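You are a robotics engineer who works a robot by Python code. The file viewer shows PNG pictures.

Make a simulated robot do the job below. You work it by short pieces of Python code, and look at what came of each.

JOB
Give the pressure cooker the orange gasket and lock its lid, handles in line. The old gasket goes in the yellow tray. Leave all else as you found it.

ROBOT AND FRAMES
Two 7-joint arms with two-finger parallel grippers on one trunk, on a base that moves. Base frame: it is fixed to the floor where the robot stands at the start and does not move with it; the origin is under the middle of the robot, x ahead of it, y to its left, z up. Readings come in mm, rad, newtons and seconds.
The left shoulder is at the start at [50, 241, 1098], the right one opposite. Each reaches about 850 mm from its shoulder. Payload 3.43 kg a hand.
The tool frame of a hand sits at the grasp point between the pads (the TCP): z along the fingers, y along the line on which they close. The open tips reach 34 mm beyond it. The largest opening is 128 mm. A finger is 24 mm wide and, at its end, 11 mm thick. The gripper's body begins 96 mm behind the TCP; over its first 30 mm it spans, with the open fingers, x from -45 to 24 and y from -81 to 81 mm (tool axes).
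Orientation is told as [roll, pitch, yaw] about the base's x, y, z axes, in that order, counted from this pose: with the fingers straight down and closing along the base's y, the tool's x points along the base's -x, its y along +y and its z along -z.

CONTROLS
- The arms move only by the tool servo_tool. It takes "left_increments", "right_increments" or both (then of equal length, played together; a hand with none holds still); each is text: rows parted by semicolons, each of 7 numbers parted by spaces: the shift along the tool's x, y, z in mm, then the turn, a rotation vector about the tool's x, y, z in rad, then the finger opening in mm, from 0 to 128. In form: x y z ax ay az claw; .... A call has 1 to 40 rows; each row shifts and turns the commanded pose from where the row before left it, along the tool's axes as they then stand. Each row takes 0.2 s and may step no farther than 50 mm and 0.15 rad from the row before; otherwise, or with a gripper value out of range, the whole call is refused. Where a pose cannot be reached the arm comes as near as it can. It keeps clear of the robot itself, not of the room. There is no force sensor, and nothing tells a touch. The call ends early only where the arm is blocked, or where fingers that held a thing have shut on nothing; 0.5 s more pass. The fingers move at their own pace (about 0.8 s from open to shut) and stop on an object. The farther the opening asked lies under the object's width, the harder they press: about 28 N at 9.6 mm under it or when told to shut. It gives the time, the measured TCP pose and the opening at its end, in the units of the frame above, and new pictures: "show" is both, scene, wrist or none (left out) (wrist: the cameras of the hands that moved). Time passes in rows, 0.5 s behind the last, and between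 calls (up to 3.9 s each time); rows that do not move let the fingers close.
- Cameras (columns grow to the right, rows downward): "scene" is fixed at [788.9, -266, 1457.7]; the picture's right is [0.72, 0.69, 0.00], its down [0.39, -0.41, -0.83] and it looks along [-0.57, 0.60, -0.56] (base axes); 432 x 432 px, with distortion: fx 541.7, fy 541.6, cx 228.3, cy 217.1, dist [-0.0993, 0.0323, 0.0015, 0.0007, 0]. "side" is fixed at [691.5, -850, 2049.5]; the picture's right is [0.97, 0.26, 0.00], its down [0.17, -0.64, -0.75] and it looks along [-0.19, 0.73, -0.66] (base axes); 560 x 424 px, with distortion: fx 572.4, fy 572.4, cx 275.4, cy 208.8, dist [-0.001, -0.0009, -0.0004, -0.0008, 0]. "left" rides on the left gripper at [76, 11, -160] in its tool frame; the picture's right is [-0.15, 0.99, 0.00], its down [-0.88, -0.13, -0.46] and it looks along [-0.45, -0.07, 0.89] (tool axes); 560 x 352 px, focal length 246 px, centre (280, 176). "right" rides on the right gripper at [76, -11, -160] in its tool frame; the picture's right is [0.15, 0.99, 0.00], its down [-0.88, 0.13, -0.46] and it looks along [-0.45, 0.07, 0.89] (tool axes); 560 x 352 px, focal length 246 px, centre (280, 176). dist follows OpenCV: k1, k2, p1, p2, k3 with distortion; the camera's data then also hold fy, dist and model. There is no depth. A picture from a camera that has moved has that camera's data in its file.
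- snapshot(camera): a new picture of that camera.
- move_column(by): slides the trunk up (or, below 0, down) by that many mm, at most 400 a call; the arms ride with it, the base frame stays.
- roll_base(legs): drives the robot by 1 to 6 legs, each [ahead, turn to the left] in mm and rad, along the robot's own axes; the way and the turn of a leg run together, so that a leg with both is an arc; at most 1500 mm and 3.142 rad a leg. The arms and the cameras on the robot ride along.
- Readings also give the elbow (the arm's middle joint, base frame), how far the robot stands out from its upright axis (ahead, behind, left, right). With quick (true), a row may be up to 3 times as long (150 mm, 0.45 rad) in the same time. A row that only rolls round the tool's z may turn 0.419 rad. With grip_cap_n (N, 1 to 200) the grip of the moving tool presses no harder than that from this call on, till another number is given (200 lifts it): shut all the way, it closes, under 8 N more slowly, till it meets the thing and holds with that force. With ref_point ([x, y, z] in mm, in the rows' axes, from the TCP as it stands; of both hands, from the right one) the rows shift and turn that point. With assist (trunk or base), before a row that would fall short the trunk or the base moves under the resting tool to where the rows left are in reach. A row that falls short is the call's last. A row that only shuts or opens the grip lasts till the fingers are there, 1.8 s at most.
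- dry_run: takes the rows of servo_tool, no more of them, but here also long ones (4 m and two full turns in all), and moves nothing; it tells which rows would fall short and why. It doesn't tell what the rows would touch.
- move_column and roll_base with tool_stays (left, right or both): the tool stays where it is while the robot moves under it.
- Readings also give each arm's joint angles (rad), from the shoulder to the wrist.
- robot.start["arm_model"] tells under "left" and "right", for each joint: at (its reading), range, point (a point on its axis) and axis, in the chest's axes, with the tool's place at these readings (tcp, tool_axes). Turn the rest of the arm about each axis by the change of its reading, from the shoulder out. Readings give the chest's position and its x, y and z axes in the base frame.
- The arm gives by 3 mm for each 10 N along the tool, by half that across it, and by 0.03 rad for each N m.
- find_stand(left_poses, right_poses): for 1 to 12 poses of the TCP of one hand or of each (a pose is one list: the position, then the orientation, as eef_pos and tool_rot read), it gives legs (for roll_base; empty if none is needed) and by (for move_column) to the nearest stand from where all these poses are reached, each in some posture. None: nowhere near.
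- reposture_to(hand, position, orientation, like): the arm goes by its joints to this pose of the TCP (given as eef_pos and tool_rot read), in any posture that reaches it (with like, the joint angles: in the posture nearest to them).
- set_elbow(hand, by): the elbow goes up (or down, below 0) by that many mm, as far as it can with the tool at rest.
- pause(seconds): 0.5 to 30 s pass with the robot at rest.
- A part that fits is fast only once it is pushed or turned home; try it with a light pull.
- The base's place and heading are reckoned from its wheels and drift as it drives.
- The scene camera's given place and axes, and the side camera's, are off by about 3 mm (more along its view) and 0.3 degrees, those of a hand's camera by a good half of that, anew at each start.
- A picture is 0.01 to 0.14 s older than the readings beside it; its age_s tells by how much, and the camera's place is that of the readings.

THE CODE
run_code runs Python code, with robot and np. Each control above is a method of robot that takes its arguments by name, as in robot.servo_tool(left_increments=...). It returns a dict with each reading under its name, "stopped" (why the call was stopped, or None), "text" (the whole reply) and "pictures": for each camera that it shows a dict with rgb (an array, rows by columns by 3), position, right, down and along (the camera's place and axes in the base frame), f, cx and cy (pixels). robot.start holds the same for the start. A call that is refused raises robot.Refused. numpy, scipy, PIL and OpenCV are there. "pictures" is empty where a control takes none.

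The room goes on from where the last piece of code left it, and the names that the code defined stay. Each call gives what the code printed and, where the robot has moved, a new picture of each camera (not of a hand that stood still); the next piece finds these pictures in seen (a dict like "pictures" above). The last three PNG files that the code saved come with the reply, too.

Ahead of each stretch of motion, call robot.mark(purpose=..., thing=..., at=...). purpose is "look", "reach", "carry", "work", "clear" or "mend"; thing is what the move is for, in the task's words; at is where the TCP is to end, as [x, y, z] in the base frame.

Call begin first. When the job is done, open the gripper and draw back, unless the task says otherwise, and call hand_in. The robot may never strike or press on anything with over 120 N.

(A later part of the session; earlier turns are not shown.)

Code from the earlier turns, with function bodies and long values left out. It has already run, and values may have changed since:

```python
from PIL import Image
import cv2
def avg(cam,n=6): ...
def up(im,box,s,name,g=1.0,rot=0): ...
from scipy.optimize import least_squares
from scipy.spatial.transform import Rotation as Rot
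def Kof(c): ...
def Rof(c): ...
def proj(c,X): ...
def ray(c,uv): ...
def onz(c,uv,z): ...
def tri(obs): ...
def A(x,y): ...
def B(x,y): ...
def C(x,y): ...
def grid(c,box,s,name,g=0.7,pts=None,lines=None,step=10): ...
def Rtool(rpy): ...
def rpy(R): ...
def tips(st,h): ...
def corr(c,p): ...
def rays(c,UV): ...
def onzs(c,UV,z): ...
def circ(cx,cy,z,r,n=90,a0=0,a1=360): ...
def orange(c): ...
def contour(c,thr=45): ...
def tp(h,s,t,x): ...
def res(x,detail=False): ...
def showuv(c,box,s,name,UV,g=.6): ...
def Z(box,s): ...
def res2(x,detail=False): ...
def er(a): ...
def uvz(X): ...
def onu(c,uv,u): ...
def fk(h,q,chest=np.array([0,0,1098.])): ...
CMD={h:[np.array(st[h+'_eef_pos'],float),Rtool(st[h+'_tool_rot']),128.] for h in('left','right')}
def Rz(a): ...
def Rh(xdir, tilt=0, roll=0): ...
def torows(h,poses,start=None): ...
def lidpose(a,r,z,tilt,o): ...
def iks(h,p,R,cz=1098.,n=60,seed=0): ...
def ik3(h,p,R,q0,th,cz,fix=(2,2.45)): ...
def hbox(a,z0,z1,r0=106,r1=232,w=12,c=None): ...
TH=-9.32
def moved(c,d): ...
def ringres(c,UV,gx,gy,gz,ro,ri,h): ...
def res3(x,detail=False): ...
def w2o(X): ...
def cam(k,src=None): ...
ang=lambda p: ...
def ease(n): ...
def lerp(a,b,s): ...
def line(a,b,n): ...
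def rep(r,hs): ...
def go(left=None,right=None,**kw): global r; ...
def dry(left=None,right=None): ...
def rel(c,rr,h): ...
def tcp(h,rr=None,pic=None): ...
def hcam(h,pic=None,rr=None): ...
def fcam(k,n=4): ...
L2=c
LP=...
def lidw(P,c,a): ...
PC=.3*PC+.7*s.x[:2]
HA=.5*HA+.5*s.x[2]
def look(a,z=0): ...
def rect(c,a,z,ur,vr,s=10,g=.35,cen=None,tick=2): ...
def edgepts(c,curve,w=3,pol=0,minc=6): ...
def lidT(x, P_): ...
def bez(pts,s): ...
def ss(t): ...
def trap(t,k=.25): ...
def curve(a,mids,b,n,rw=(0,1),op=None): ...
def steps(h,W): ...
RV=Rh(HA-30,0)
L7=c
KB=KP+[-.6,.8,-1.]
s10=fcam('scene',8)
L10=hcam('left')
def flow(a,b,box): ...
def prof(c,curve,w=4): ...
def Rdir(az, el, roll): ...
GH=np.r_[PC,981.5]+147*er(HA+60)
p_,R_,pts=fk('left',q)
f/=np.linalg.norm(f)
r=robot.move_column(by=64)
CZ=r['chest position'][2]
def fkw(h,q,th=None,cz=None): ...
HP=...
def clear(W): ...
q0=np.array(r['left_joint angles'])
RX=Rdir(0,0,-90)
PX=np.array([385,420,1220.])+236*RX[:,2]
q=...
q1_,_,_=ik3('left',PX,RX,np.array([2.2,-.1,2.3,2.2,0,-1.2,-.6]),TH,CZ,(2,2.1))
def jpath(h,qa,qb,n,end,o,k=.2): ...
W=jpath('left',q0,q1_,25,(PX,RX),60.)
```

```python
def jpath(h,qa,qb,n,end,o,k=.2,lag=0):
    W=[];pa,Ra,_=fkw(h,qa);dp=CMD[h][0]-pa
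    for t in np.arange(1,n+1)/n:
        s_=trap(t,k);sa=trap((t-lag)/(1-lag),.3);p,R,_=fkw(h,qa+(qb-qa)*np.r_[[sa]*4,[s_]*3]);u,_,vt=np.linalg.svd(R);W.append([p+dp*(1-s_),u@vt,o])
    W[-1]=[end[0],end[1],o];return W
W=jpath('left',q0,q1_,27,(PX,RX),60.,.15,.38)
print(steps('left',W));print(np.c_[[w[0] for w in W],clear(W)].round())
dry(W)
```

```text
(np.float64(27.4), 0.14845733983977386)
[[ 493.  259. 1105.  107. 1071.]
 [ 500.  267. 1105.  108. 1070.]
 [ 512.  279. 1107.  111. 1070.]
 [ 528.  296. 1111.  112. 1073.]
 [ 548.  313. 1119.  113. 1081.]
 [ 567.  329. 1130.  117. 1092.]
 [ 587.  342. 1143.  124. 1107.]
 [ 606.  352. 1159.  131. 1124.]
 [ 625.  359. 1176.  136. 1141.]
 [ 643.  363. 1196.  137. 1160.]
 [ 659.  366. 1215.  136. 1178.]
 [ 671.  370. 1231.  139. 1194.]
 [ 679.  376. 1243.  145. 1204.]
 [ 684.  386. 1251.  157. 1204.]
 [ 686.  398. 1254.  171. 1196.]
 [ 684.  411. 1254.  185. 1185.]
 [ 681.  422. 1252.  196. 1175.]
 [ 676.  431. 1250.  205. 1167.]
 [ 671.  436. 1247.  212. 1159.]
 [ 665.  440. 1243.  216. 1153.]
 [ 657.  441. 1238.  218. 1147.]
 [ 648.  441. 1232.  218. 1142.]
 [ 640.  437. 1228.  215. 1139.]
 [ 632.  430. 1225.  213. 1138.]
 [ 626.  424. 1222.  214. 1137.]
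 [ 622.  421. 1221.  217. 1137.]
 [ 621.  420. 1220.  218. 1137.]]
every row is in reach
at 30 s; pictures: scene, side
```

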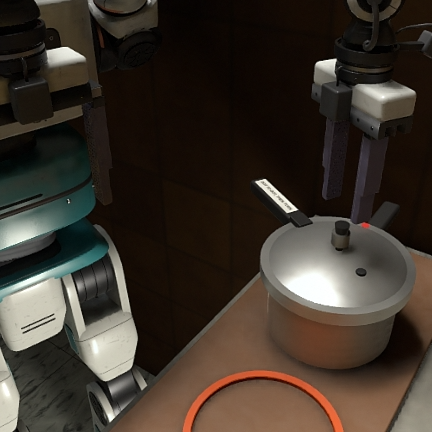

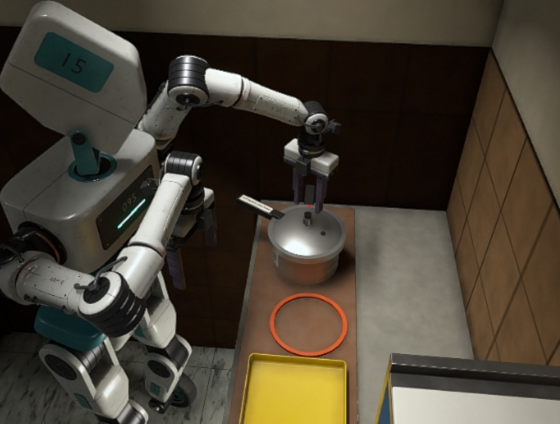

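```python
robot.mark(purpose="reach",thing="lid handle of the pressure cooker",at=PX.tolist())
go(W)
if r['stopped'] is None and r['left_joint angles'][5]<0:
    r=robot.set_elbow(hand='left',by=float(1100-r['left_elbow'][2]));rep(r,['left'])
```

```text
t 35.8 stopped None chest [0.3, -0.8, 1226.8] []
left [ 619.7  419.1 1219.4] err [-1.3 -0.9 -0.6] rot err [ 0.    -0.     0.004] open 60.3 q [2.133, -0.112, 2.086, 2.049, -0.339, -1.517, -0.604] elbow [352.1, 169.5, 1383.9]
t 37.7 stopped None chest [0.4, -0.7, 1226.3] []
left [ 620.2  419.1 1219. ] err [-0.8 -0.9 -1. ] rot err [-0.004  0.004  0.003] open 60.3 q [1.152, -0.201, 1.222, 2.049, 0.26, -1.557, 0.408] elbow [361.1, 139.3, 1105.9]
at 38 s; pictures: scene, left, side
```

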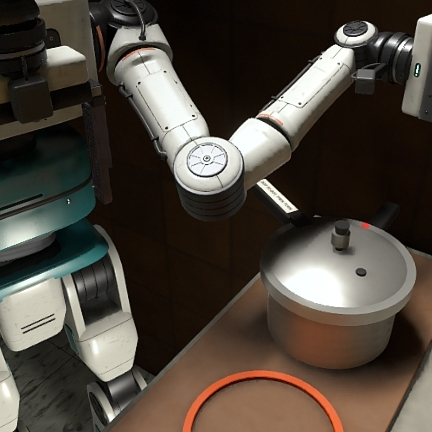

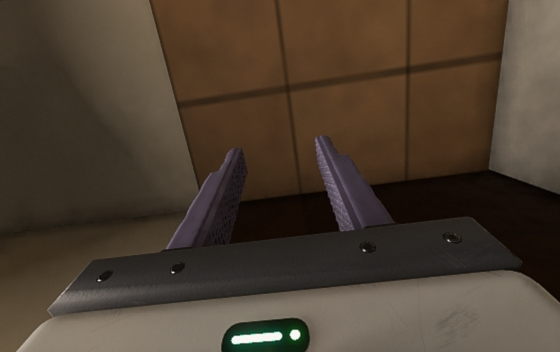

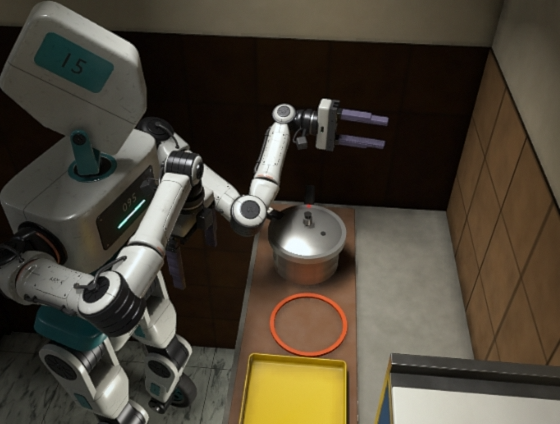

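```python
OB=np.r_[lidw(np.array([[u,v,z] for u in(-15,15) for v in np.arange(112,233,10) for z in(971,992)],float),PC,HA+60),circ(*PC,984,106,48)]
def segd(P_,a,b):
    t=np.clip((P_-a)@(b-a)/((b-a)@(b-a)),0,1);return np.linalg.norm(P_-a-t[:,None]*(b-a),axis=1).min()
def armclear(p,R,th,q2s=(-.25,-.1,.05,.2,.35,.5)):
    out=[];q=np.array([.5,0,.6,2.2,.6,-1.2,.5])
    for q2 in q2s:
        q_,c_,e=ik3('left',p,R,q,th,CZ,(1,q2))
        if c_>1e-7: out.append(None);continue
        q=q_;pts=fkw('left',q,th)[2]
        out.append((int(min(np.linalg.norm(OB-pts[3],axis=1).min()-67,segd(OB,pts[4],pts[5])-45,segd(OB,pts[3],pts[4])-52)),int(279-60-uvz(pts[3])[0,1]),round(float(q[3]),2)))
    return out
for wr in([385,420,1220],[290,400,1190],[250,390,1100]):
    print(wr)
    for th in(-9.3,0,10,21): print('  ',th,armclear(np.array(wr)+236*RX[:,2],RX,th))
RG_=Rdir(-6,0,-90);ENT=GH+48*er(HA+150)
print(armclear(ENT,RG_,21),armclear(GH,RG_,21))
```

```text
[385, 420, 1220]
   -9.3 [(125, 329, 2.04), (27, 274, 2.04), (8, 219, 2.04), (-27, 164, 2.04), (-40, 111, 2.04), (-1, 61, 2.04)]
   0 [(54, 264, 1.93), (23, 217, 1.93), (-9, 169, 1.93), (-29, 122, 1.93), (-4, 77, 1.93), (29, 33, 1.93)]
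   10 [(40, 213, 1.78), (6, 170, 1.78), (-8, 126, 1.78), (9, 83, 1.78), (35, 41, 1.78), (67, 1, 1.78)]
   21 [(32, 167, 1.57), (21, 126, 1.57), (34, 84, 1.57), (54, 42, 1.57), (83, 1, 1.57), (117, -36, 1.57)]
[290, 400, 1190]
   -9.3 [(56, 316, 2.37), (19, 252, 2.37), (-12, 190, 2.37), (0, 131, 2.37), (40, 74, 2.37), (78, 21, 2.37)]
   0 [(34, 255, 2.28), (5, 205, 2.28), (0, 156, 2.28), (20, 107, 2.28), (50, 60, 2.28), (78, 16, 2.28)]
   10 [(24, 215, 2.16), (13, 171, 2.16), (21, 127, 2.16), (43, 82, 2.16), (67, 40, 2.16), (90, 0, 2.16)]
   21 [(32, 181, 1.99), (34, 139, 1.99), (49, 96, 1.99), (71, 54, 1.99), (91, 12, 1.99), (110, -26, 1.99)]
[250, 390, 1100]
   -9.3 [(20, 261, 2.39), (35, 195, 2.39), (53, 134, 2.39), (63, 78, 2.39), (69, 26, 2.39), (72, -19, 2.39)]
   0 [(28, 235, 2.32), (38, 185, 2.32), (50, 135, 2.32), (59, 87, 2.32), (65, 41, 2.32), (70, -1, 2.32)]
   10 [(35, 216, 2.21), (43, 173, 2.21), (52, 128, 2.21), (58, 84, 2.21), (64, 41, 2.21), (68, 0, 2.21)]
   21 [(43, 197, 2.06), (49, 156, 2.06), (56, 114, 2.06), (61, 71, 2.06), (66, 29, 2.06), (70, -11, 2.06)]
[(126, 249, 2.3), (126, 207, 2.3), (126, 163, 2.3), (126, 118, 2.3), (126, 73, 2.3), (126, 29, 2.3)] [(105, 238, 2.23), (105, 197, 2.23), (105, 154, 2.23), (105, 110, 2.23), (105, 66, 2.23), (105, 24, 2.23)]
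at 38 s; pictures: none, as the robot has not moved
```

```python
Wt=[[Rz(-a)@CMD['left'][0],Rz(-a)@CMD['left'][1],60.] for a in np.arange(2,31,2)]
tail=[[Rz(-30)@p,Rz(-30)@R,60.] for p,R in[(ENT+[60,40,160],RG_),(ENT+[0,0,70],RG_),(ENT,RG_),(GH,RG_),(GH+[0,0,40],RG_)]]
if dry(Wt):
    robot.mark(purpose="reach",thing="lid handle of the pressure cooker",at=CMD['left'][0].tolist())
    r=robot.roll_base(legs=[[0,0.524]],tool_stays='left');print(r['text'])
```

```text
every row is in reach
t: 39.7
left_eef_pos: [620.1, 420.5, 1218.7]
left_tool_rot: [-1.569, 0.004, 1.571]
left_opening: 60.3
left_joint angles: [1.147, -0.305, 1.162, 1.984, 0.246, -1.482, 0.4]
left_elbow: [336.2, 147.3, 1109.7]
right_eef_pos: [304.4, -22.5, 1150.2]
right_tool_rot: [-0.003, 0.0, -0.058]
right_opening: 127.9
right_joint angles: [1.888, 0.239, -1.333, 1.915, -1.168, 1.749, -1.396]
right_elbow: [319.6, -318.3, 1326.0]
trunk travel left (down, up): [-397.0, 4.0]
robot x, y, heading: [1.0, 2.2, -0.067]
stands out: [626.0, 280.0, 497.0, 352.0]
chest position: [0.3, -0.8, 1226.3]
chest axes: [[0.9981, -0.0623, 0.0], [0.0623, 0.9981, -0.0001], [0.0, 0.0001, 1.0]]
cut short: leg 1
at 40 s; pictures: scene, right, side
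```

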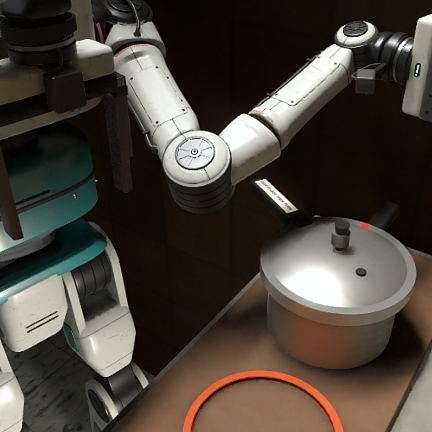

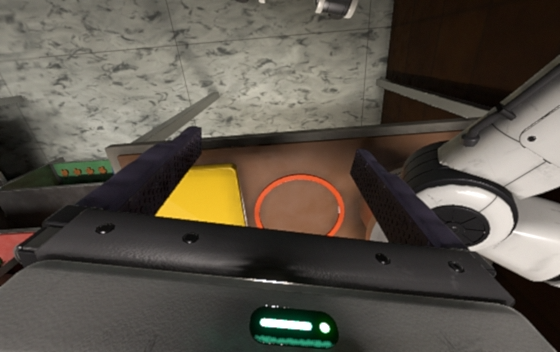

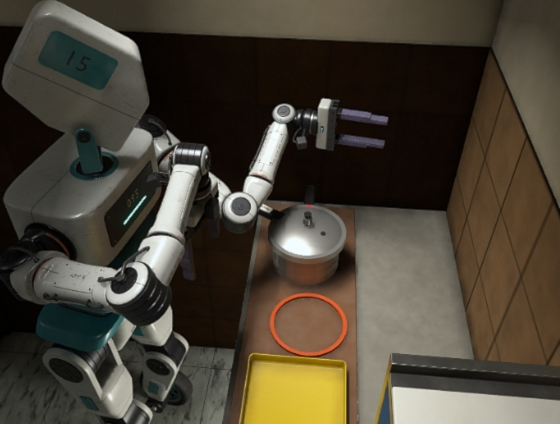

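```python
TH=np.degrees(np.arctan2(r['chest axes'][0][1],r['chest axes'][0][0]))
CMD['right']=[np.array(r['right_eef_pos'],float),Rtool(r['right_tool_rot']),128.]
def simarm(h,W,q,lo2=-.28):
    out=[];q=np.array(q,float)
    for p,R,_ in W:
        qp=q.copy()
        def f(x):
            a,b,_=fkw(h,x);return np.r_[(a-p)/200,Rot.from_matrix(b.T@R).as_rotvec(),.01*(x-qp),min(0,x[1]-lo2)]
        q=least_squares(f,q).x;pts=fkw(h,q)[2]
        out.append([*q,*pts[3],min(np.linalg.norm(OB-pts[3],axis=1).min()-67,segd(OB,pts[4],pts[5])-45,segd(OB,pts[3],pts[4])-52)])
    return np.array(out)
PB=np.array([240,385,1105.])+236*RG_[:,2]
W=curve(CMD['left'],[(CMD['left'][0]+PB)/2+[-25,-5,10]],[PB,RG_,60.],12)
print(steps('left',W),clear(W).round().tolist());print(simarm('left',W,r['left_joint angles']).round(2));print(simarm('left',W,r['left_joint angles'],-.15)[:,-1].round());dry(W)
```

```text
(np.float64(23.7), 0.011635528346628867) [[218.0, 1135.0], [218.0, 1130.0], [216.0, 1121.0], [215.0, 1109.0], [214.0, 1097.0], [213.0, 1084.0], [212.0, 1071.0], [211.0, 1058.0], [210.0, 1044.0], [210.0, 1032.0], [209.0, 1024.0], [209.0, 1022.0]]
[[   1.07   -0.28    1.09    1.99    0.29   -1.47    0.47  330.33  152.29 1089.62   68.19]
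 [   1.02   -0.28    1.08    2.04    0.33   -1.48    0.5   323.69  152.56 1077.29   62.65]
 [   0.95   -0.28    1.05    2.1     0.38   -1.51    0.53  311.8   153.08 1058.1    57.48]
 [   0.86   -0.28    1.03    2.17    0.45   -1.53    0.58  295.94  153.89 1036.58   56.39]
 [   0.77   -0.28    1.02    2.23    0.53   -1.53    0.61  277.98  154.89 1016.24   46.5 ]
 [   0.67   -0.28    1.01    2.28    0.6    -1.53    0.64  257.53  156.07  996.95   40.29]
 [   0.58   -0.28    1.      2.32    0.68   -1.51    0.67  234.26  157.44  978.85   35.09]
 [   0.47   -0.28    0.99    2.35    0.76   -1.47    0.69  208.05  158.97  962.38   28.23]
 [   0.37   -0.28    0.98    2.38    0.84   -1.42    0.7   179.18  160.63  948.21   26.64]
 [   0.28   -0.28    0.97    2.39    0.9    -1.37    0.7   153.62  162.07  938.66   29.8 ]
 [   0.22   -0.28    0.96    2.4     0.94   -1.34    0.7   137.93  162.95  934.06   32.83]
 [   0.2    -0.28    0.95    2.4     0.95   -1.33    0.7   132.67  163.24  932.72   33.92]]
[36. 38. 30. 21. 14. 12. 14. 18. 28. 37. 41. 43.]
every row is in reach
at 40 s; pictures: scene, side
```

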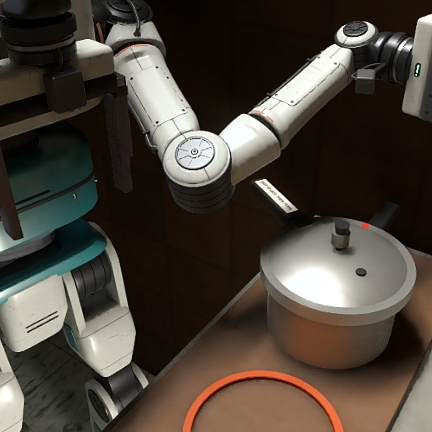

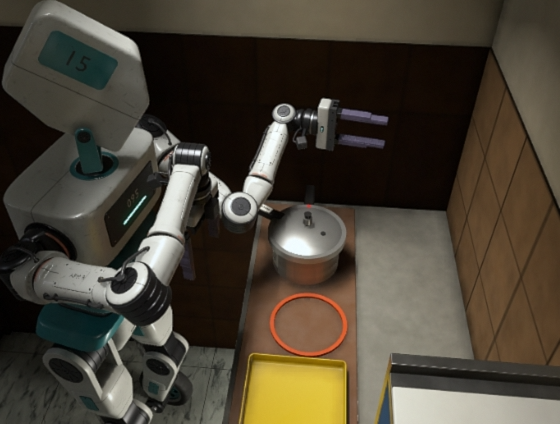

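```python
best=None
for off in([-25,-5,10],[0,0,-60],[-30,0,-60],[-60,10,-30],[-30,-30,-60]):
    W=curve(CMD['left'],[(CMD['left'][0]+PB)/2+off],[PB,RG_,60.],12)
    cl=[simarm('left',W,r['left_joint angles'],lo)[:,-1] for lo in(-.28,-.12,.03)]
    sc_=min(cl[0].min(),cl[1][1:].min(),cl[2][4:].min());print(off,[c_.round().tolist() for c_ in cl],sc_)
    if best is None or sc_>best[0]: best=(sc_,W)
W=best[1]
if best[0]>10 and clear(W)[:,0].max()<240 and clear(W)[:,1].min()>1015 and dry(W):
    robot.mark(purpose="reach",thing="lid handle of the pressure cooker",at=PB.tolist())
    go(W)
```

```text
[-25, -5, 10] [[68.0, 63.0, 57.0, 56.0, 46.0, 40.0, 35.0, 28.0, 27.0, 30.0, 33.0, 34.0], [34.0, 31.0, 23.0, 14.0, 8.0, 7.0, 11.0, 19.0, 30.0, 39.0, 44.0, 45.0], [-1.0, -5.0, -10.0, -15.0, -17.0, -4.0, 15.0, 31.0, 44.0, 53.0, 57.0, 58.0]] -16.720440906833076
[0, 0, -60] [[67.0, 60.0, 56.0, 40.0, 32.0, 22.0, 15.0, 13.0, 18.0, 26.0, 32.0, 34.0], [35.0, 26.0, 12.0, 2.0, 1.0, -3.0, 1.0, 12.0, 25.0, 36.0, 43.0, 45.0], [-2.0, -8.0, -17.0, -25.0, -14.0, -1.0, 12.0, 26.0, 39.0, 49.0, 56.0, 58.0]] -14.258456825283886
[-30, 0, -60] [[67.0, 60.0, 55.0, 40.0, 31.0, 22.0, 16.0, 16.0, 22.0, 28.0, 33.0, 34.0], [35.0, 25.0, 11.0, 2.0, 1.0, 1.0, 10.0, 20.0, 31.0, 39.0, 44.0, 45.0], [-2.0, -9.0, -18.0, -23.0, -6.0, 9.0, 23.0, 36.0, 46.0, 53.0, 57.0, 58.0]] -5.69124300366061
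[-60, 10, -30] [[68.0, 61.0, 57.0, 47.0, 38.0, 31.0, 24.0, 23.0, 27.0, 31.0, 33.0, 34.0], [35.0, 27.0, 16.0, 5.0, 3.0, 7.0, 16.0, 27.0, 37.0, 43.0, 45.0, 45.0], [-2.0, -8.0, -15.0, -21.0, -6.0, 16.0, 32.0, 45.0, 53.0, 57.0, 58.0, 58.0]] -5.837008979673044
[-30, -30, -60] [[66.0, 59.0, 52.0, 39.0, 31.0, 23.0, 19.0, 21.0, 26.0, 30.0, 33.0, 34.0], [34.0, 24.0, 11.0, 5.0, 5.0, 7.0, 15.0, 24.0, 33.0, 40.0, 44.0, 45.0], [-3.0, -9.0, -17.0, -19.0, -2.0, 12.0, 25.0, 36.0, 45.0, 53.0, 57.0, 58.0]] -1.7120450534912521
at 40 s; pictures: none, as the robot has not moved
```

```python
W=curve(CMD['left'],[(CMD['left'][0]+PB)/2+[-30,-45,25]],[PB+[0,-8,0],RG_,60.],12)
cl=[simarm('left',W,r['left_joint angles'],lo) for lo in(-.28,-.12,.03)];print([c_[:,-1].round().tolist() for c_ in cl],cl[0][:,3].max())
if cl[1][:,-1].min()>10 and dry(W):
    robot.mark(purpose="reach",thing="lid handle of the pressure cooker",at=W[-1][0].tolist())
    go(W)
```

```text
[[67.0, 60.0, 57.0, 55.0, 49.0, 46.0, 42.0, 37.0, 36.0, 36.0, 37.0, 37.0], [35.0, 31.0, 23.0, 17.0, 14.0, 16.0, 22.0, 29.0, 37.0, 43.0, 46.0, 47.0], [-1.0, -4.0, -8.0, -10.0, -10.0, 4.0, 22.0, 36.0, 47.0, 54.0, 57.0, 58.0]] 2.421626982158736
every row is in reach
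t 43.7 stopped None chest [-0.4, 0.1, 1224.7] []
left [ 472.2  351.9 1104.4] err [-2.5 -0.4 -0.6] rot err [-0.005  0.001  0.005] open 60.3 q [-0.117, -0.017, 0.707, 2.421, 0.962, -0.965, 0.977] elbow [45.5, 246.8, 914.8]
at 44 s; pictures: scene, left, side
```

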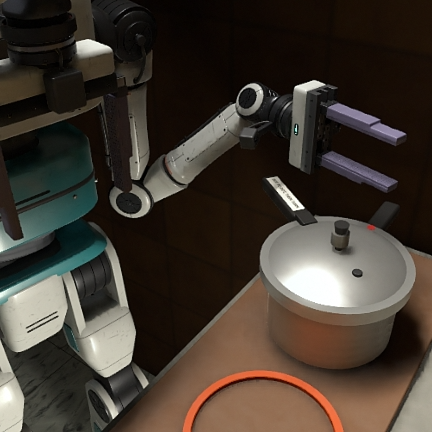

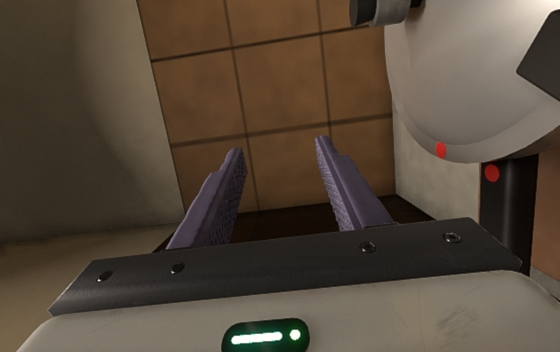

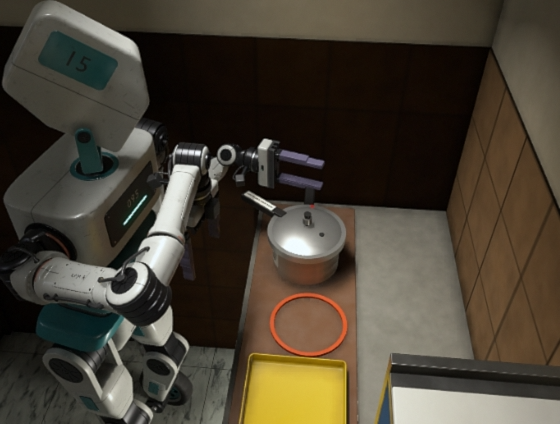

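```python
s11=fcam('scene',8);sd11=fcam('side',8)
def reddot(c,guess,w=9):
    u,v=proj(c,guess)[0].round().astype(int);a=c['rgb'][v-w:v+w+1,u-w:u+w+1].astype(float);m=np.clip(a[...,0]-a[...,1]*1.5-30,0,None)
    yy,xx=np.mgrid[v-w:v+w+1,u-w:u+w+1];return np.array([(m*xx).sum(),(m*yy).sum()])/m.sum()
for c in(s11,sd11):
    p=onz(c,reddot(c,np.r_[PC,984]+98*er(HA-7)),985);print(p,ang(p)-HA)
for nm,x_ in dict(s10=s10,s11=s11).items():
    print(nm,[float(prof(x_,circ(*PC,984.2,105.7,40,a0,a1),3)) for a0,a1 in[(0,25),(62,80),(185,210),(215,240),(290,330)]],'pot',[float(prof(x_,circ(*PC,865,91,40,a0,a1),3)) for a0,a1 in[(270,300),(330,355)]])
LA=ang(onz(s11,reddot(s11,np.r_[PC,984]+98*er(HA-7)),985))+60
grid(s11,(240,150,432,380),5,'a.png',.5,pts=lidw(LP,PC,LA),lines=[circ(*PC,984.2,105.7),circ(*PC,865,91,30,220,380)]+hbox(HA,955,955,106,232,15))
```

```text
[484.688 353.441 985.   ] -5.998516098955335
[484.348 354.464 985.   ] -5.8347406249331755
s10 [-0.55, 0.1, 0.05, -0.45, -0.55] pot [-0.15, -0.45]
s11 [-0.05, 0.2, -0.35, -0.8, -0.35] pot [-0.15, -0.45]
at 44 s; pictures: a.png
```

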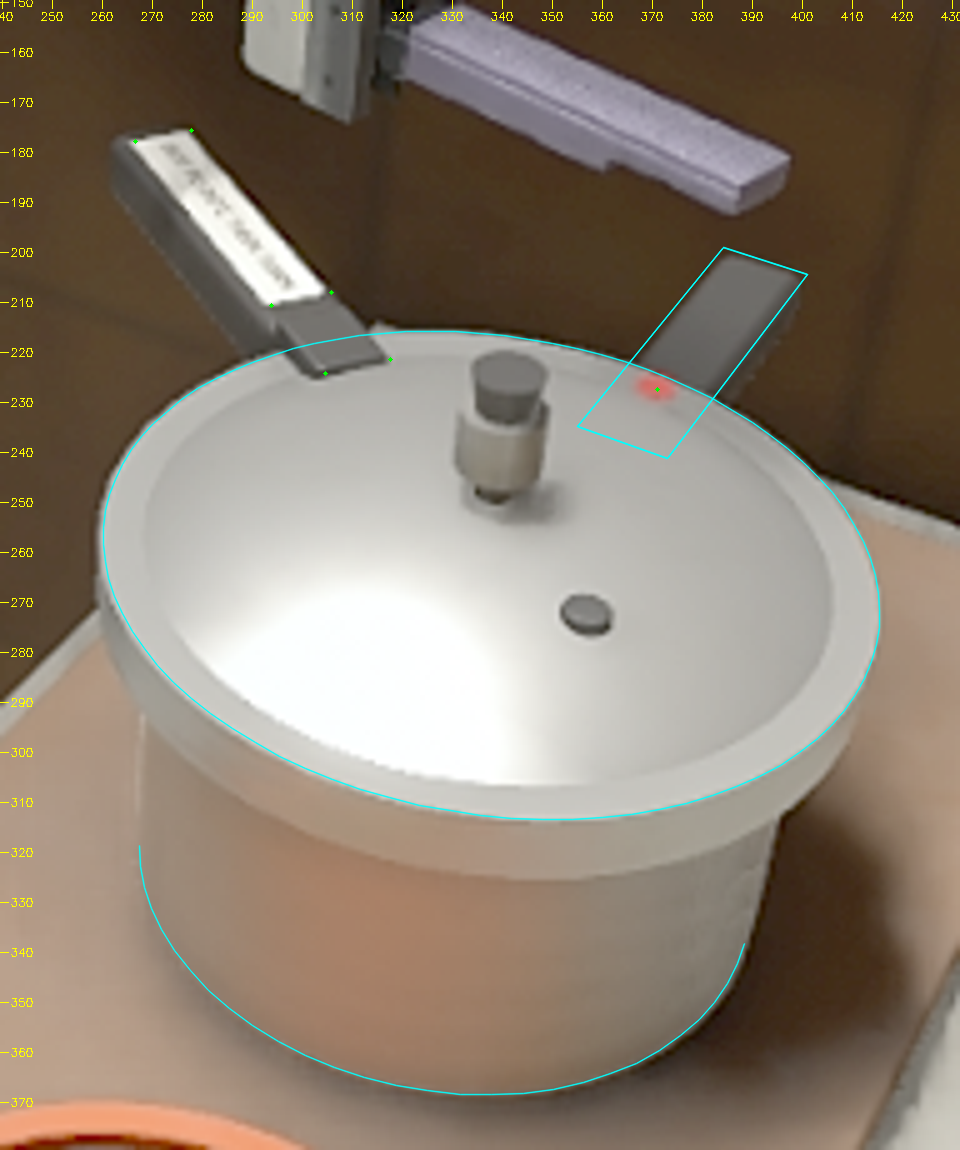

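```python
def floor(c,name=None,z=0,xr=(-1100,500),yr=(-800,600),s=.5):
    x,y=np.meshgrid(np.arange(*xr,1/s),np.arange(yr[1],yr[0],-1/s));P_=np.c_[x.ravel(),y.ravel(),np.full(x.size,z)]
    uv=proj(c,P_).astype(np.float32);uv[(P_-c['position'])@c['along']<0]=-1
    im=cv2.remap((255*(c['rgb']/255.)**.6).astype(np.uint8),uv[:,0].reshape(x.shape),uv[:,1].reshape(x.shape),cv2.INTER_LINEAR)
    B_=np.array([[-430,-340,0],[-430,340,0],[280,340,0],[280,-340,0]])@Rz(TH).T
    cv2.polylines(im,[np.c_[(B_[:,0]-xr[0])*s,(yr[1]-B_[:,1])*s].astype(np.int32)],True,(0,255,255));return im
Image.fromarray(np.vstack([np.hstack([floor(sd11),floor(L2)]),np.hstack([floor(L7),floor(L10)])])).save('a.png')
```

```text
at 44 s; pictures: a.png
```

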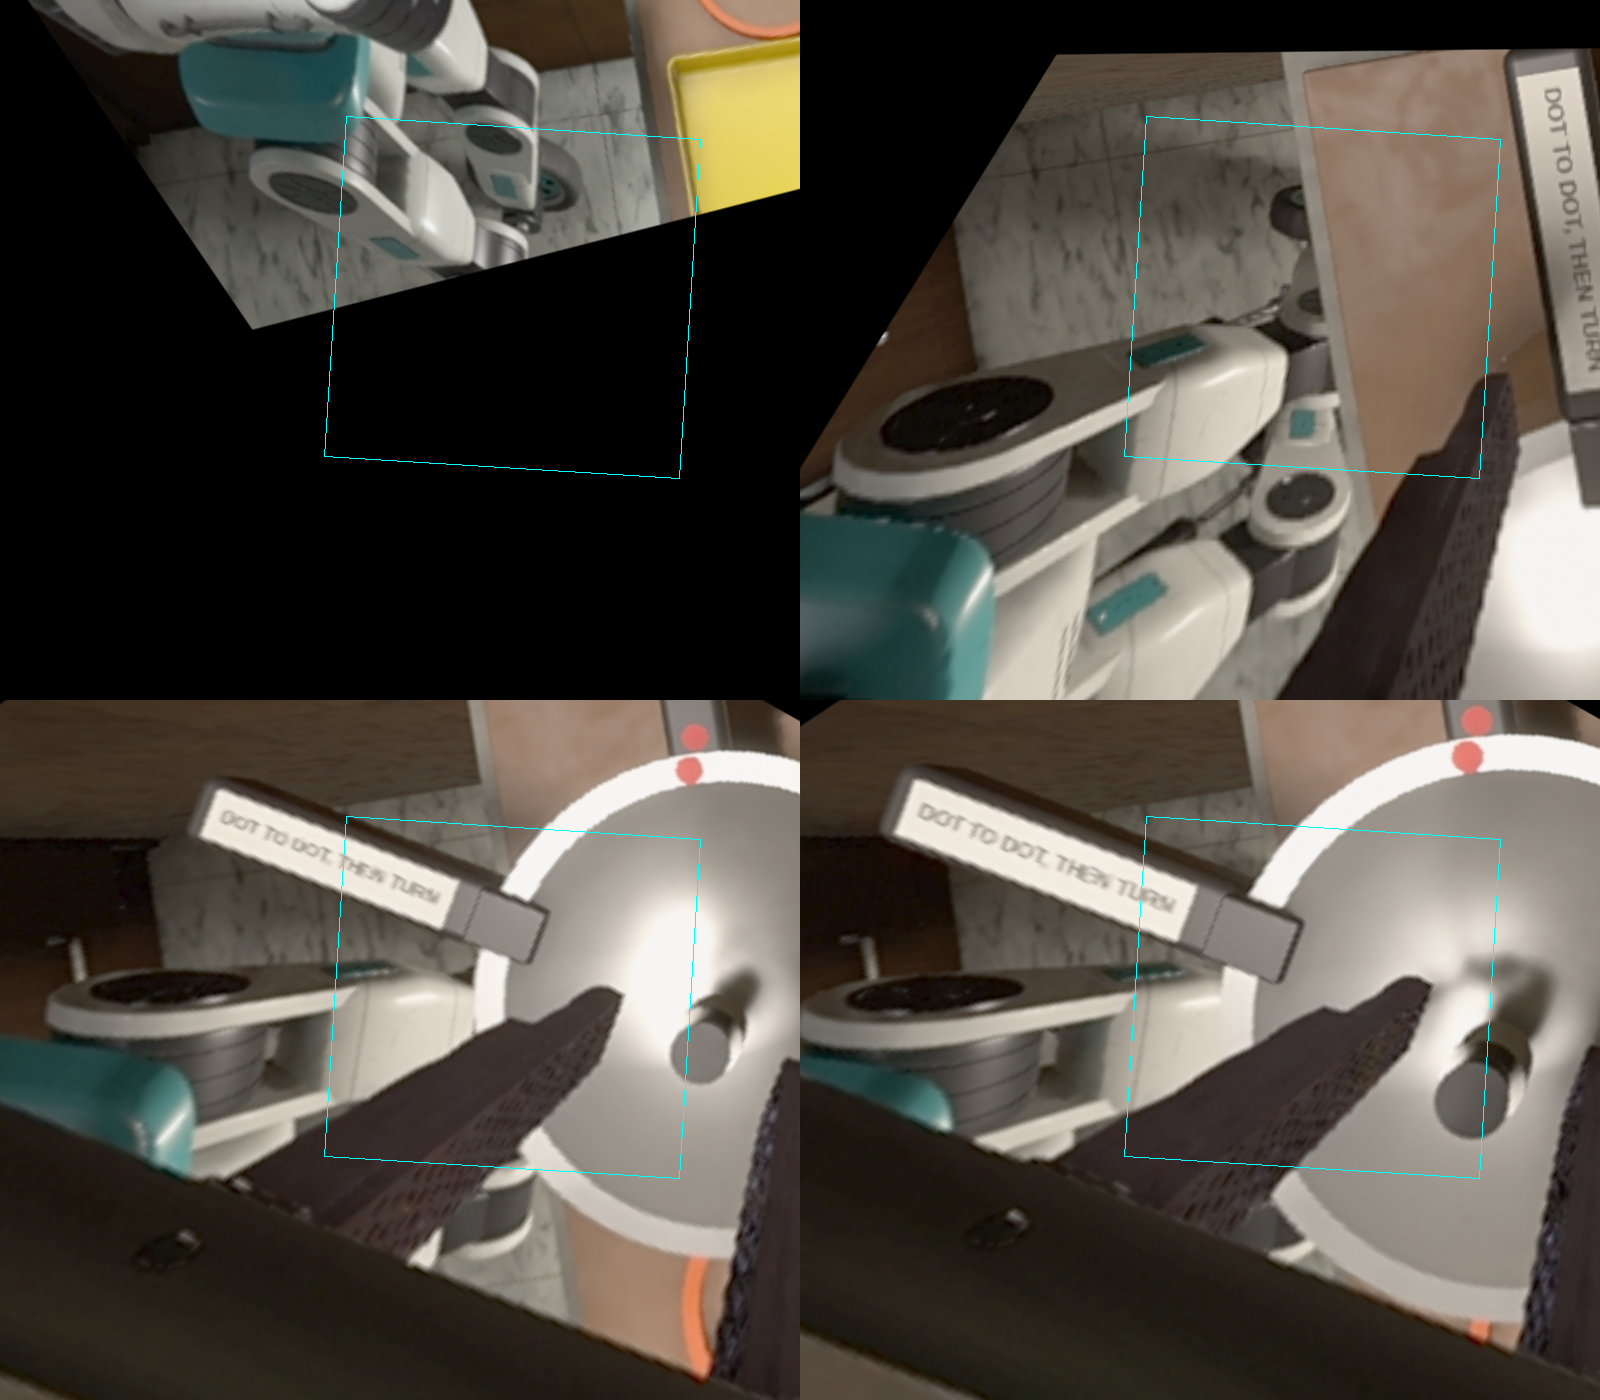

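```python
BETA=12.;RH_=147.;ZH=981.5
def hpose(a,lat=0,z=ZH,o=60.,rr=RH_,beta=BETA): return [np.r_[PC,z]+rr*er(a)+lat*er(a+90),Rdir(a-180+beta,0,-90),o]
sh=150*er(TH)
def shifted(W): return [[w[0]+sh,w[1],w[2]] for w in W]
a0=[CMD['left'][0]-sh,CMD['left'][1],60.]
E=hpose(LA,48,rr=152)
Wt=curve(a0,[E[0]+[0,0,125]],E,10)+line(E,hpose(LA),5)+[hpose(HA+60),hpose(HA+60,z=ZH+40),hpose(HA+60,z=ZH+90)]
print(simarm('left',shifted(Wt),r['left_joint angles'],0).round(2)[:,:7])
if dry(shifted(Wt)):
    robot.mark(purpose="reach",thing="lid handle of the pressure cooker",at=a0[0].tolist())
    rb=r
    r=robot.roll_base(legs=[[-150,0]]);print(r['text'])
```

```text
[[-0.13 -0.    0.68  2.42  0.95 -0.94  0.99]
 [-0.15 -0.    0.64  2.43  0.93 -0.92  1.  ]
 [-0.18 -0.    0.58  2.44  0.9  -0.87  1.01]
 [-0.22 -0.    0.52  2.43  0.9  -0.82  1.  ]
 [-0.26 -0.    0.48  2.4   0.91 -0.76  0.96]
 [-0.3  -0.    0.44  2.36  0.97 -0.7   0.88]
 [-0.34  0.02  0.4   2.31  1.06 -0.62  0.78]
 [-0.38  0.04  0.37  2.23  1.19 -0.55  0.64]
 [-0.4   0.06  0.35  2.18  1.3  -0.51  0.52]
 [-0.4   0.06  0.35  2.16  1.34 -0.5   0.47]
 [-0.39  0.07  0.36  2.14  1.35 -0.51  0.47]
 [-0.37  0.1   0.38  2.12  1.37 -0.52  0.48]
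 [-0.34  0.13  0.39  2.08  1.4  -0.53  0.47]
 [-0.32  0.15  0.41  2.05  1.42 -0.54  0.47]
 [-0.31  0.16  0.42  2.04  1.43 -0.54  0.47]
 [-0.32 -0.    0.39  2.12  1.21 -0.5   0.54]
 [-0.28 -0.    0.42  2.23  1.01 -0.59  0.77]
 [-0.19 -0.    0.46  2.34  0.85 -0.75  0.97]]
every row is in reach
t: 45.4
left_eef_pos: [325.2, 361.2, 1104.7]
left_tool_rot: [-1.57, 0.005, 1.471]
left_opening: 60.3
left_joint angles: [-0.115, -0.019, 0.707, 2.421, 0.958, -0.967, 0.977]
left_elbow: [-103.5, 256.2, 914.6]
right_eef_pos: [155.2, -13.4, 1150.4]
right_tool_rot: [-0.003, 0.0, -0.058]
right_opening: 127.9
right_joint angles: [1.89, 0.239, -1.332, 1.913, -1.166, 1.751, -1.396]
right_elbow: [172.1, -306.3, 1324.2]
trunk travel left (down, up): [-396.0, 5.0]
robot x, y, heading: [-148.1, 9.1, -0.058]
stands out: [484.0, 280.0, 440.0, 352.0]
chest position: [-149.1, 8.9, 1225.2]
chest axes: [[0.998, -0.0633, 0.0004], [0.0633, 0.998, 0.0], [-0.0004, 0.0, 1.0]]
at 45 s; pictures: scene, right, left, side
```

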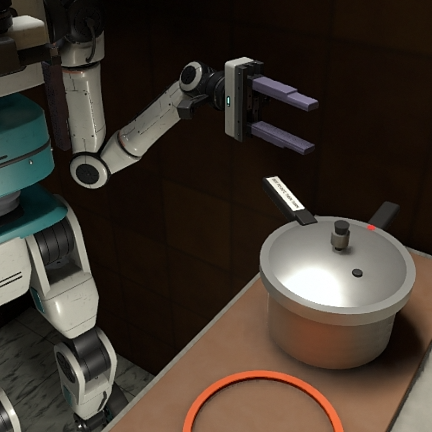

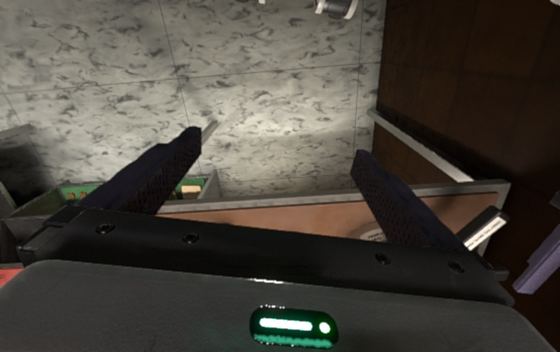

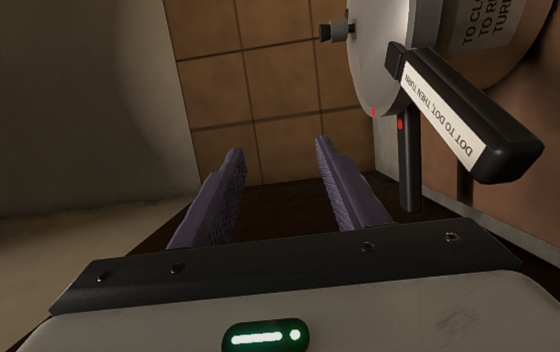

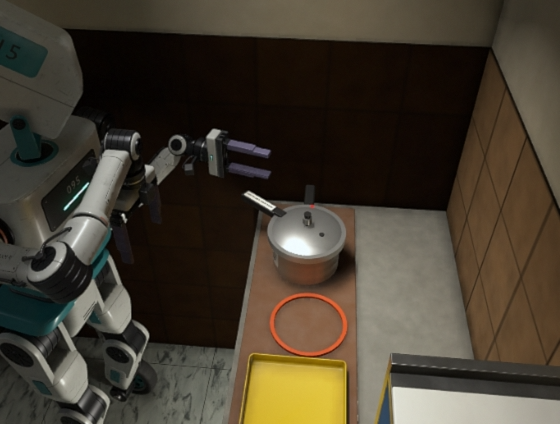

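```python
def rebase(r0,r1):
    def T(rr): return np.array(rr['chest position'][:2]+[0.]),np.degrees(np.arctan2(rr['chest axes'][0][1],rr['chest axes'][0][0]))
    (p0,t0),(p1,t1)=T(r0),T(r1);R=Rz(t1-t0)
    for h in CMD: CMD[h]=[R@(CMD[h][0]-p0)+p1,R@CMD[h][1],CMD[h][2]]
    return p1,t1
BASE,TH=rebase(rb,r);rep(r,['left','right'])
def fkw(h,q,th=None,cz=None):
    th=TH if th is None else th;p,R,pts=fk(h,q,np.array([0,0,cz or CZ]));return Rz(th)@p+BASE,Rz(th)@R,pts@Rz(th).T+BASE
c=hcam('left');L12=c
def model(a,z=0,cen=None):
    cen=PC if cen is None else cen
    return [circ(*cen,984.8+z,105.7),circ(*cen,964+z,105.7),circ(*cen,1044+z,9.5,20)]+hbox(a,993+z,971+z,108,232,15,cen)
grid(c,(300,0,560,220),5,'a.png',.5,pts=lidw(LP,PC,LA)+[0,0,.6],lines=model(LA),step=20)
grid(fcam('scene'),(215,50,345,230),6,'b.png',.5,pts=tips(r,'left'),lines=model(LA))
```

```text
t 45.4 stopped None chest [-149.1, 8.9, 1225.2] []
left [ 325.2  361.2 1104.7] err [-1.2  0.5 -0.3] rot err [-0.005  0.001  0.006] open 60.3 q [-0.115, -0.019, 0.707, 2.421, 0.958, -0.967, 0.977] elbow [-103.5, 256.2, 914.6]
right [ 155.2  -13.4 1150.4] err [-0.5  0.6  0.2] rot err [-0.     0.     0.001] open 127.9 q [1.89, 0.239, -1.332, 1.913, -1.166, 1.751, -1.396] elbow [172.1, -306.3, 1324.2]
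at 45 s; pictures: a.png, b.png
```

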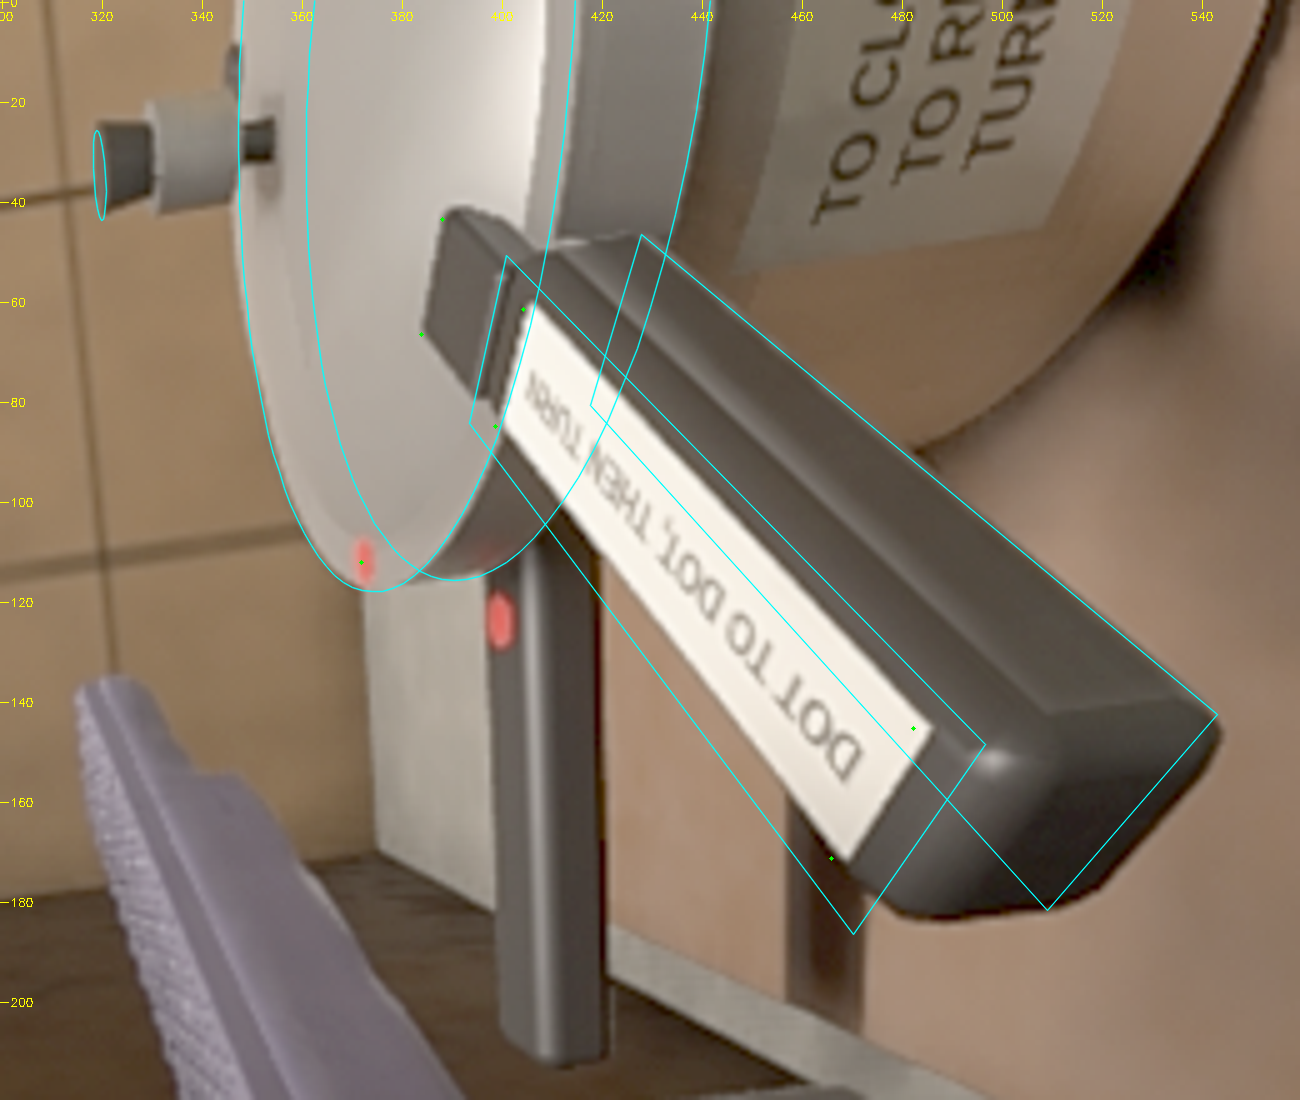

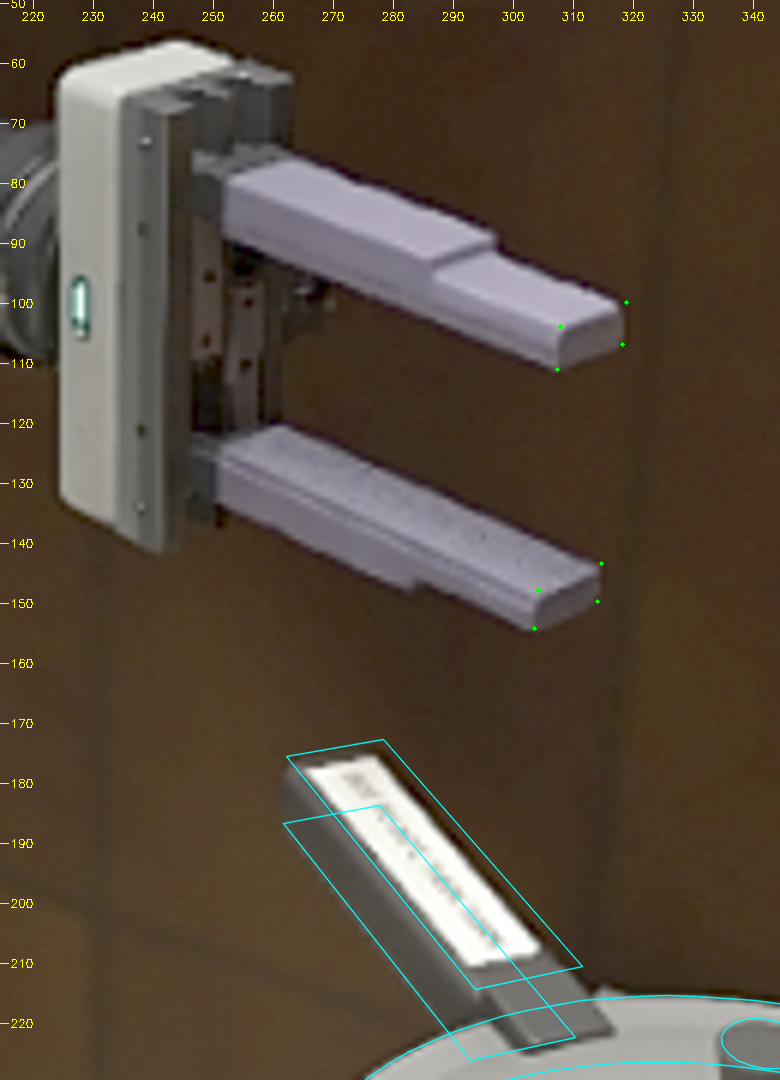

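```python
RH_=155.;ZH=980.5
def hpose(a,lat=0,z=None,o=60.,rr=None,beta=None): return [np.r_[PC,z or ZH]+(rr or RH_)*er(a)+lat*er(a+90),Rdir(a-180+(BETA if beta is None else beta),0,-90),o]
E=hpose(LA,48)
W=curve(CMD['left'],[E[0]+[0,0,125]],E,10)
print(steps('left',W),clear(W)[:,0].max(),simarm('left',W,r['left_joint angles'],0)[:,3].max())
if dry(W+line(E,hpose(LA),5)):
    robot.mark(purpose="reach",thing="lid handle of the pressure cooker",at=E[0].tolist())
    go(W)
c=hcam('left');L13=c
grid(c,(200,0,400,260),5,'a.png',.5,lines=model(LA),step=20)
```

```text
(np.float64(26.5), 0.02037054992574395) 230.2 2.437881552538713
every row is in reach
t 47.8 stopped None chest [-149.4, 8.9, 1225.5] []
left [329.4 283.6 980.8] err [-0.8  0.9  0.3] rot err [-0.003 -0.001  0.014] open 60.3 q [-0.426, 0.073, 0.346, 2.168, 1.358, -0.475, 0.471] elbow [-192.8, 280.8, 935.4]
at 48 s; pictures: scene, left, side, a.png
```

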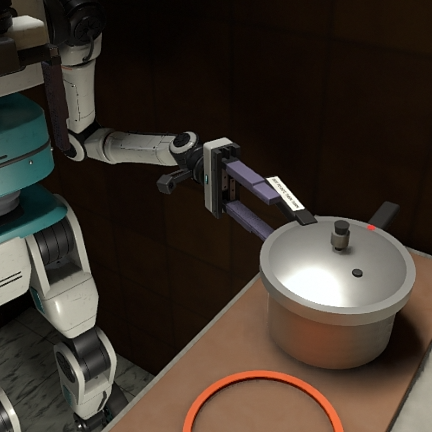

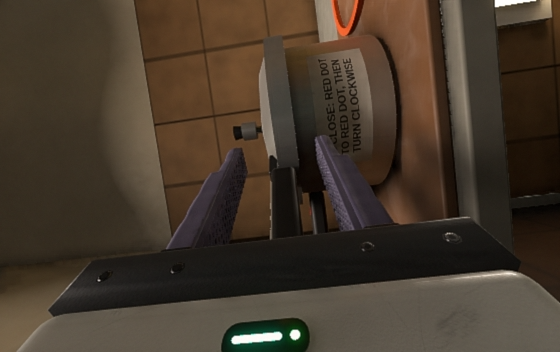

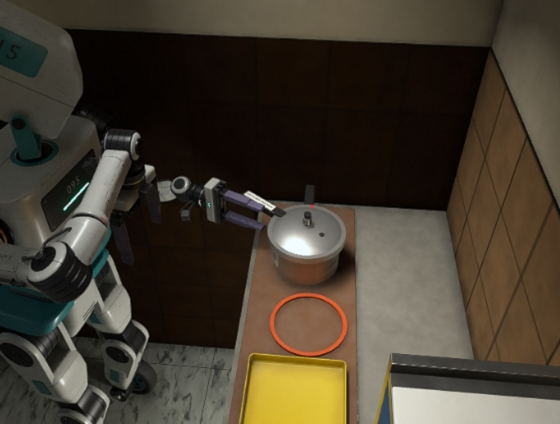

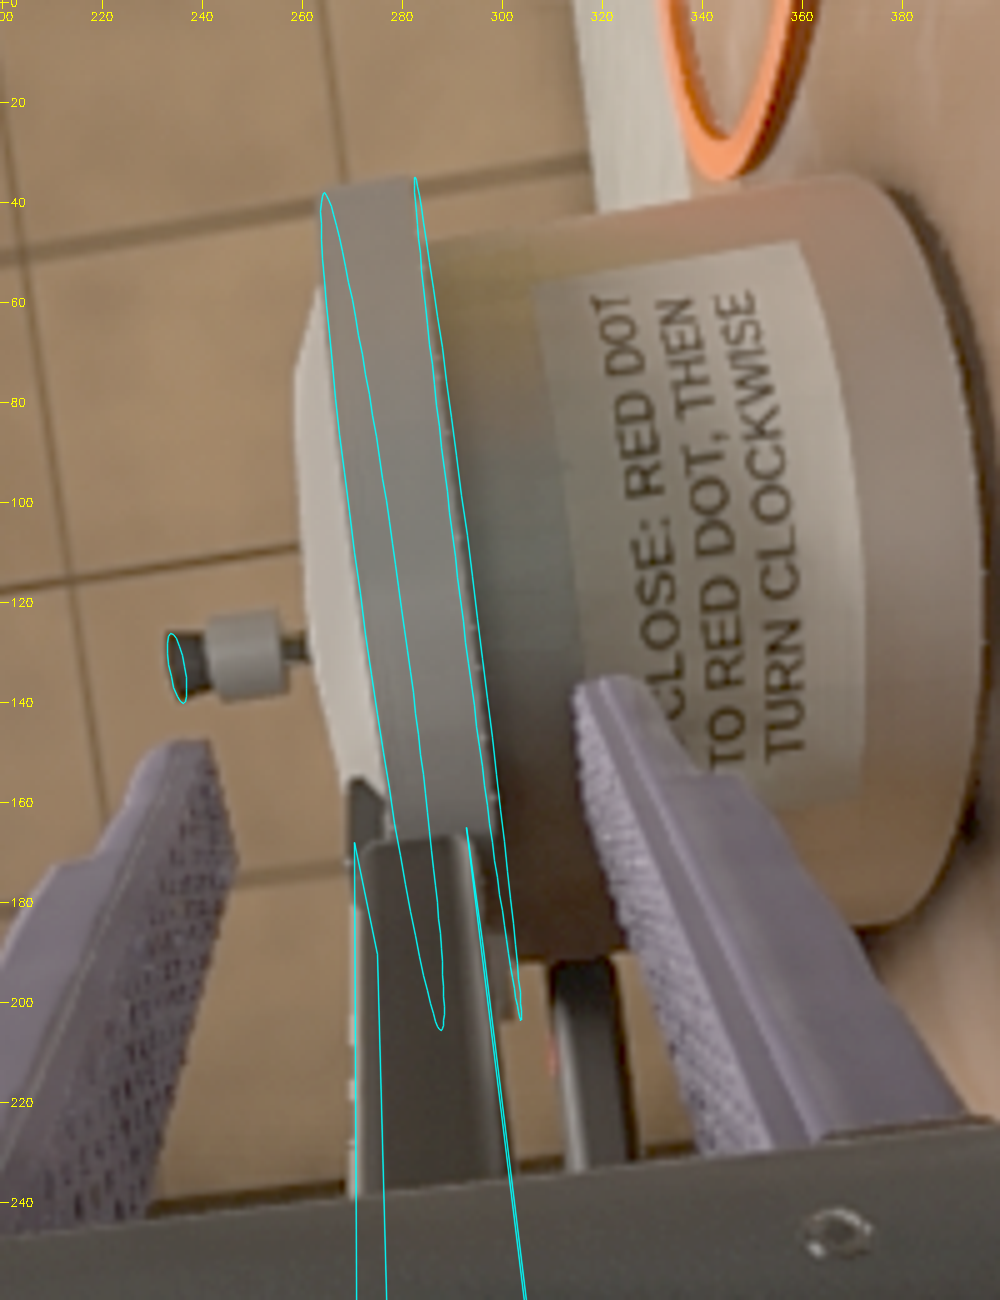

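```python
BETA=13.5;ZH=980.7
Gp=hpose(LA)
robot.mark(purpose="reach",thing="lid handle of the pressure cooker",at=Gp[0].tolist())
go(line(CMD['left'],hpose(LA,o=46.),6)+[hpose(LA,o=0.)])
rG=r;L14=hcam('left');s14=fcam('scene')
if 21<r['left_opening']<26 and r['stopped'] is None:
    W=[hpose(LA+(HA+60-LA)*s_,o=0.) for s_ in ease(5)]
    robot.mark(purpose="work",thing="lid of the pressure cooker",at=W[-1][0].tolist())
    go(W)
rG2=r;L15=hcam('left');s15=fcam('scene')
def lidstate(x_):
    print('dot',round(ang(onz(x_,reddot(x_,np.r_[PC,984]+98*er(HA-3)),985))-HA,1),[float(prof(x_,circ(*PC,984.2,105.7,40,a0,a1),3)) for a0,a1 in[(0,25),(62,80),(185,210),(215,240),(290,330)]],'pot',[float(prof(x_,circ(*PC,865,91,40,a0,a1),3)) for a0,a1 in[(270,300),(330,355)]])
lidstate(s14);lidstate(s15)
grid(L15,(200,0,400,260),4,'a.png',.5,lines=model(HA+60),step=20)
grid(s15,(190,130,432,380),4,'b.png',.5,pts=lidw(LP,PC,HA+60),lines=model(HA+60)[:1],step=20)
```

```text
t 50.3 stopped None chest [-149.5, 8.7, 1225.5] []
left [352.  325.2 980. ] err [ 0.2 -0.3 -0.7] rot err [-0.002 -0.004  0.003] open 24.2 q [-0.34, 0.148, 0.421, 2.066, 1.426, -0.511, 0.473] elbow [-164.3, 305.6, 929.1]
t 51.6 stopped None chest [-149.3, 8.4, 1225.4] []
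left [345.  312.6 980.8] err [-0.3  1.9  0.1] rot err [-0.003 -0.002  0.001] open 24.2 q [-0.358, 0.01, 0.38, 2.143, 1.189, -0.447, 0.574] elbow [-173.2, 262.9, 928.6]
dot -6.1 [0.05, 0.15, -0.4, -0.7, 0.05] pot [-0.15, -0.45]
dot -0.1 [-0.1, -0.0, -0.3, -0.5, 0.15] pot [-0.15, -0.45]
at 52 s; pictures: scene, left, side, a.png, b.png
```

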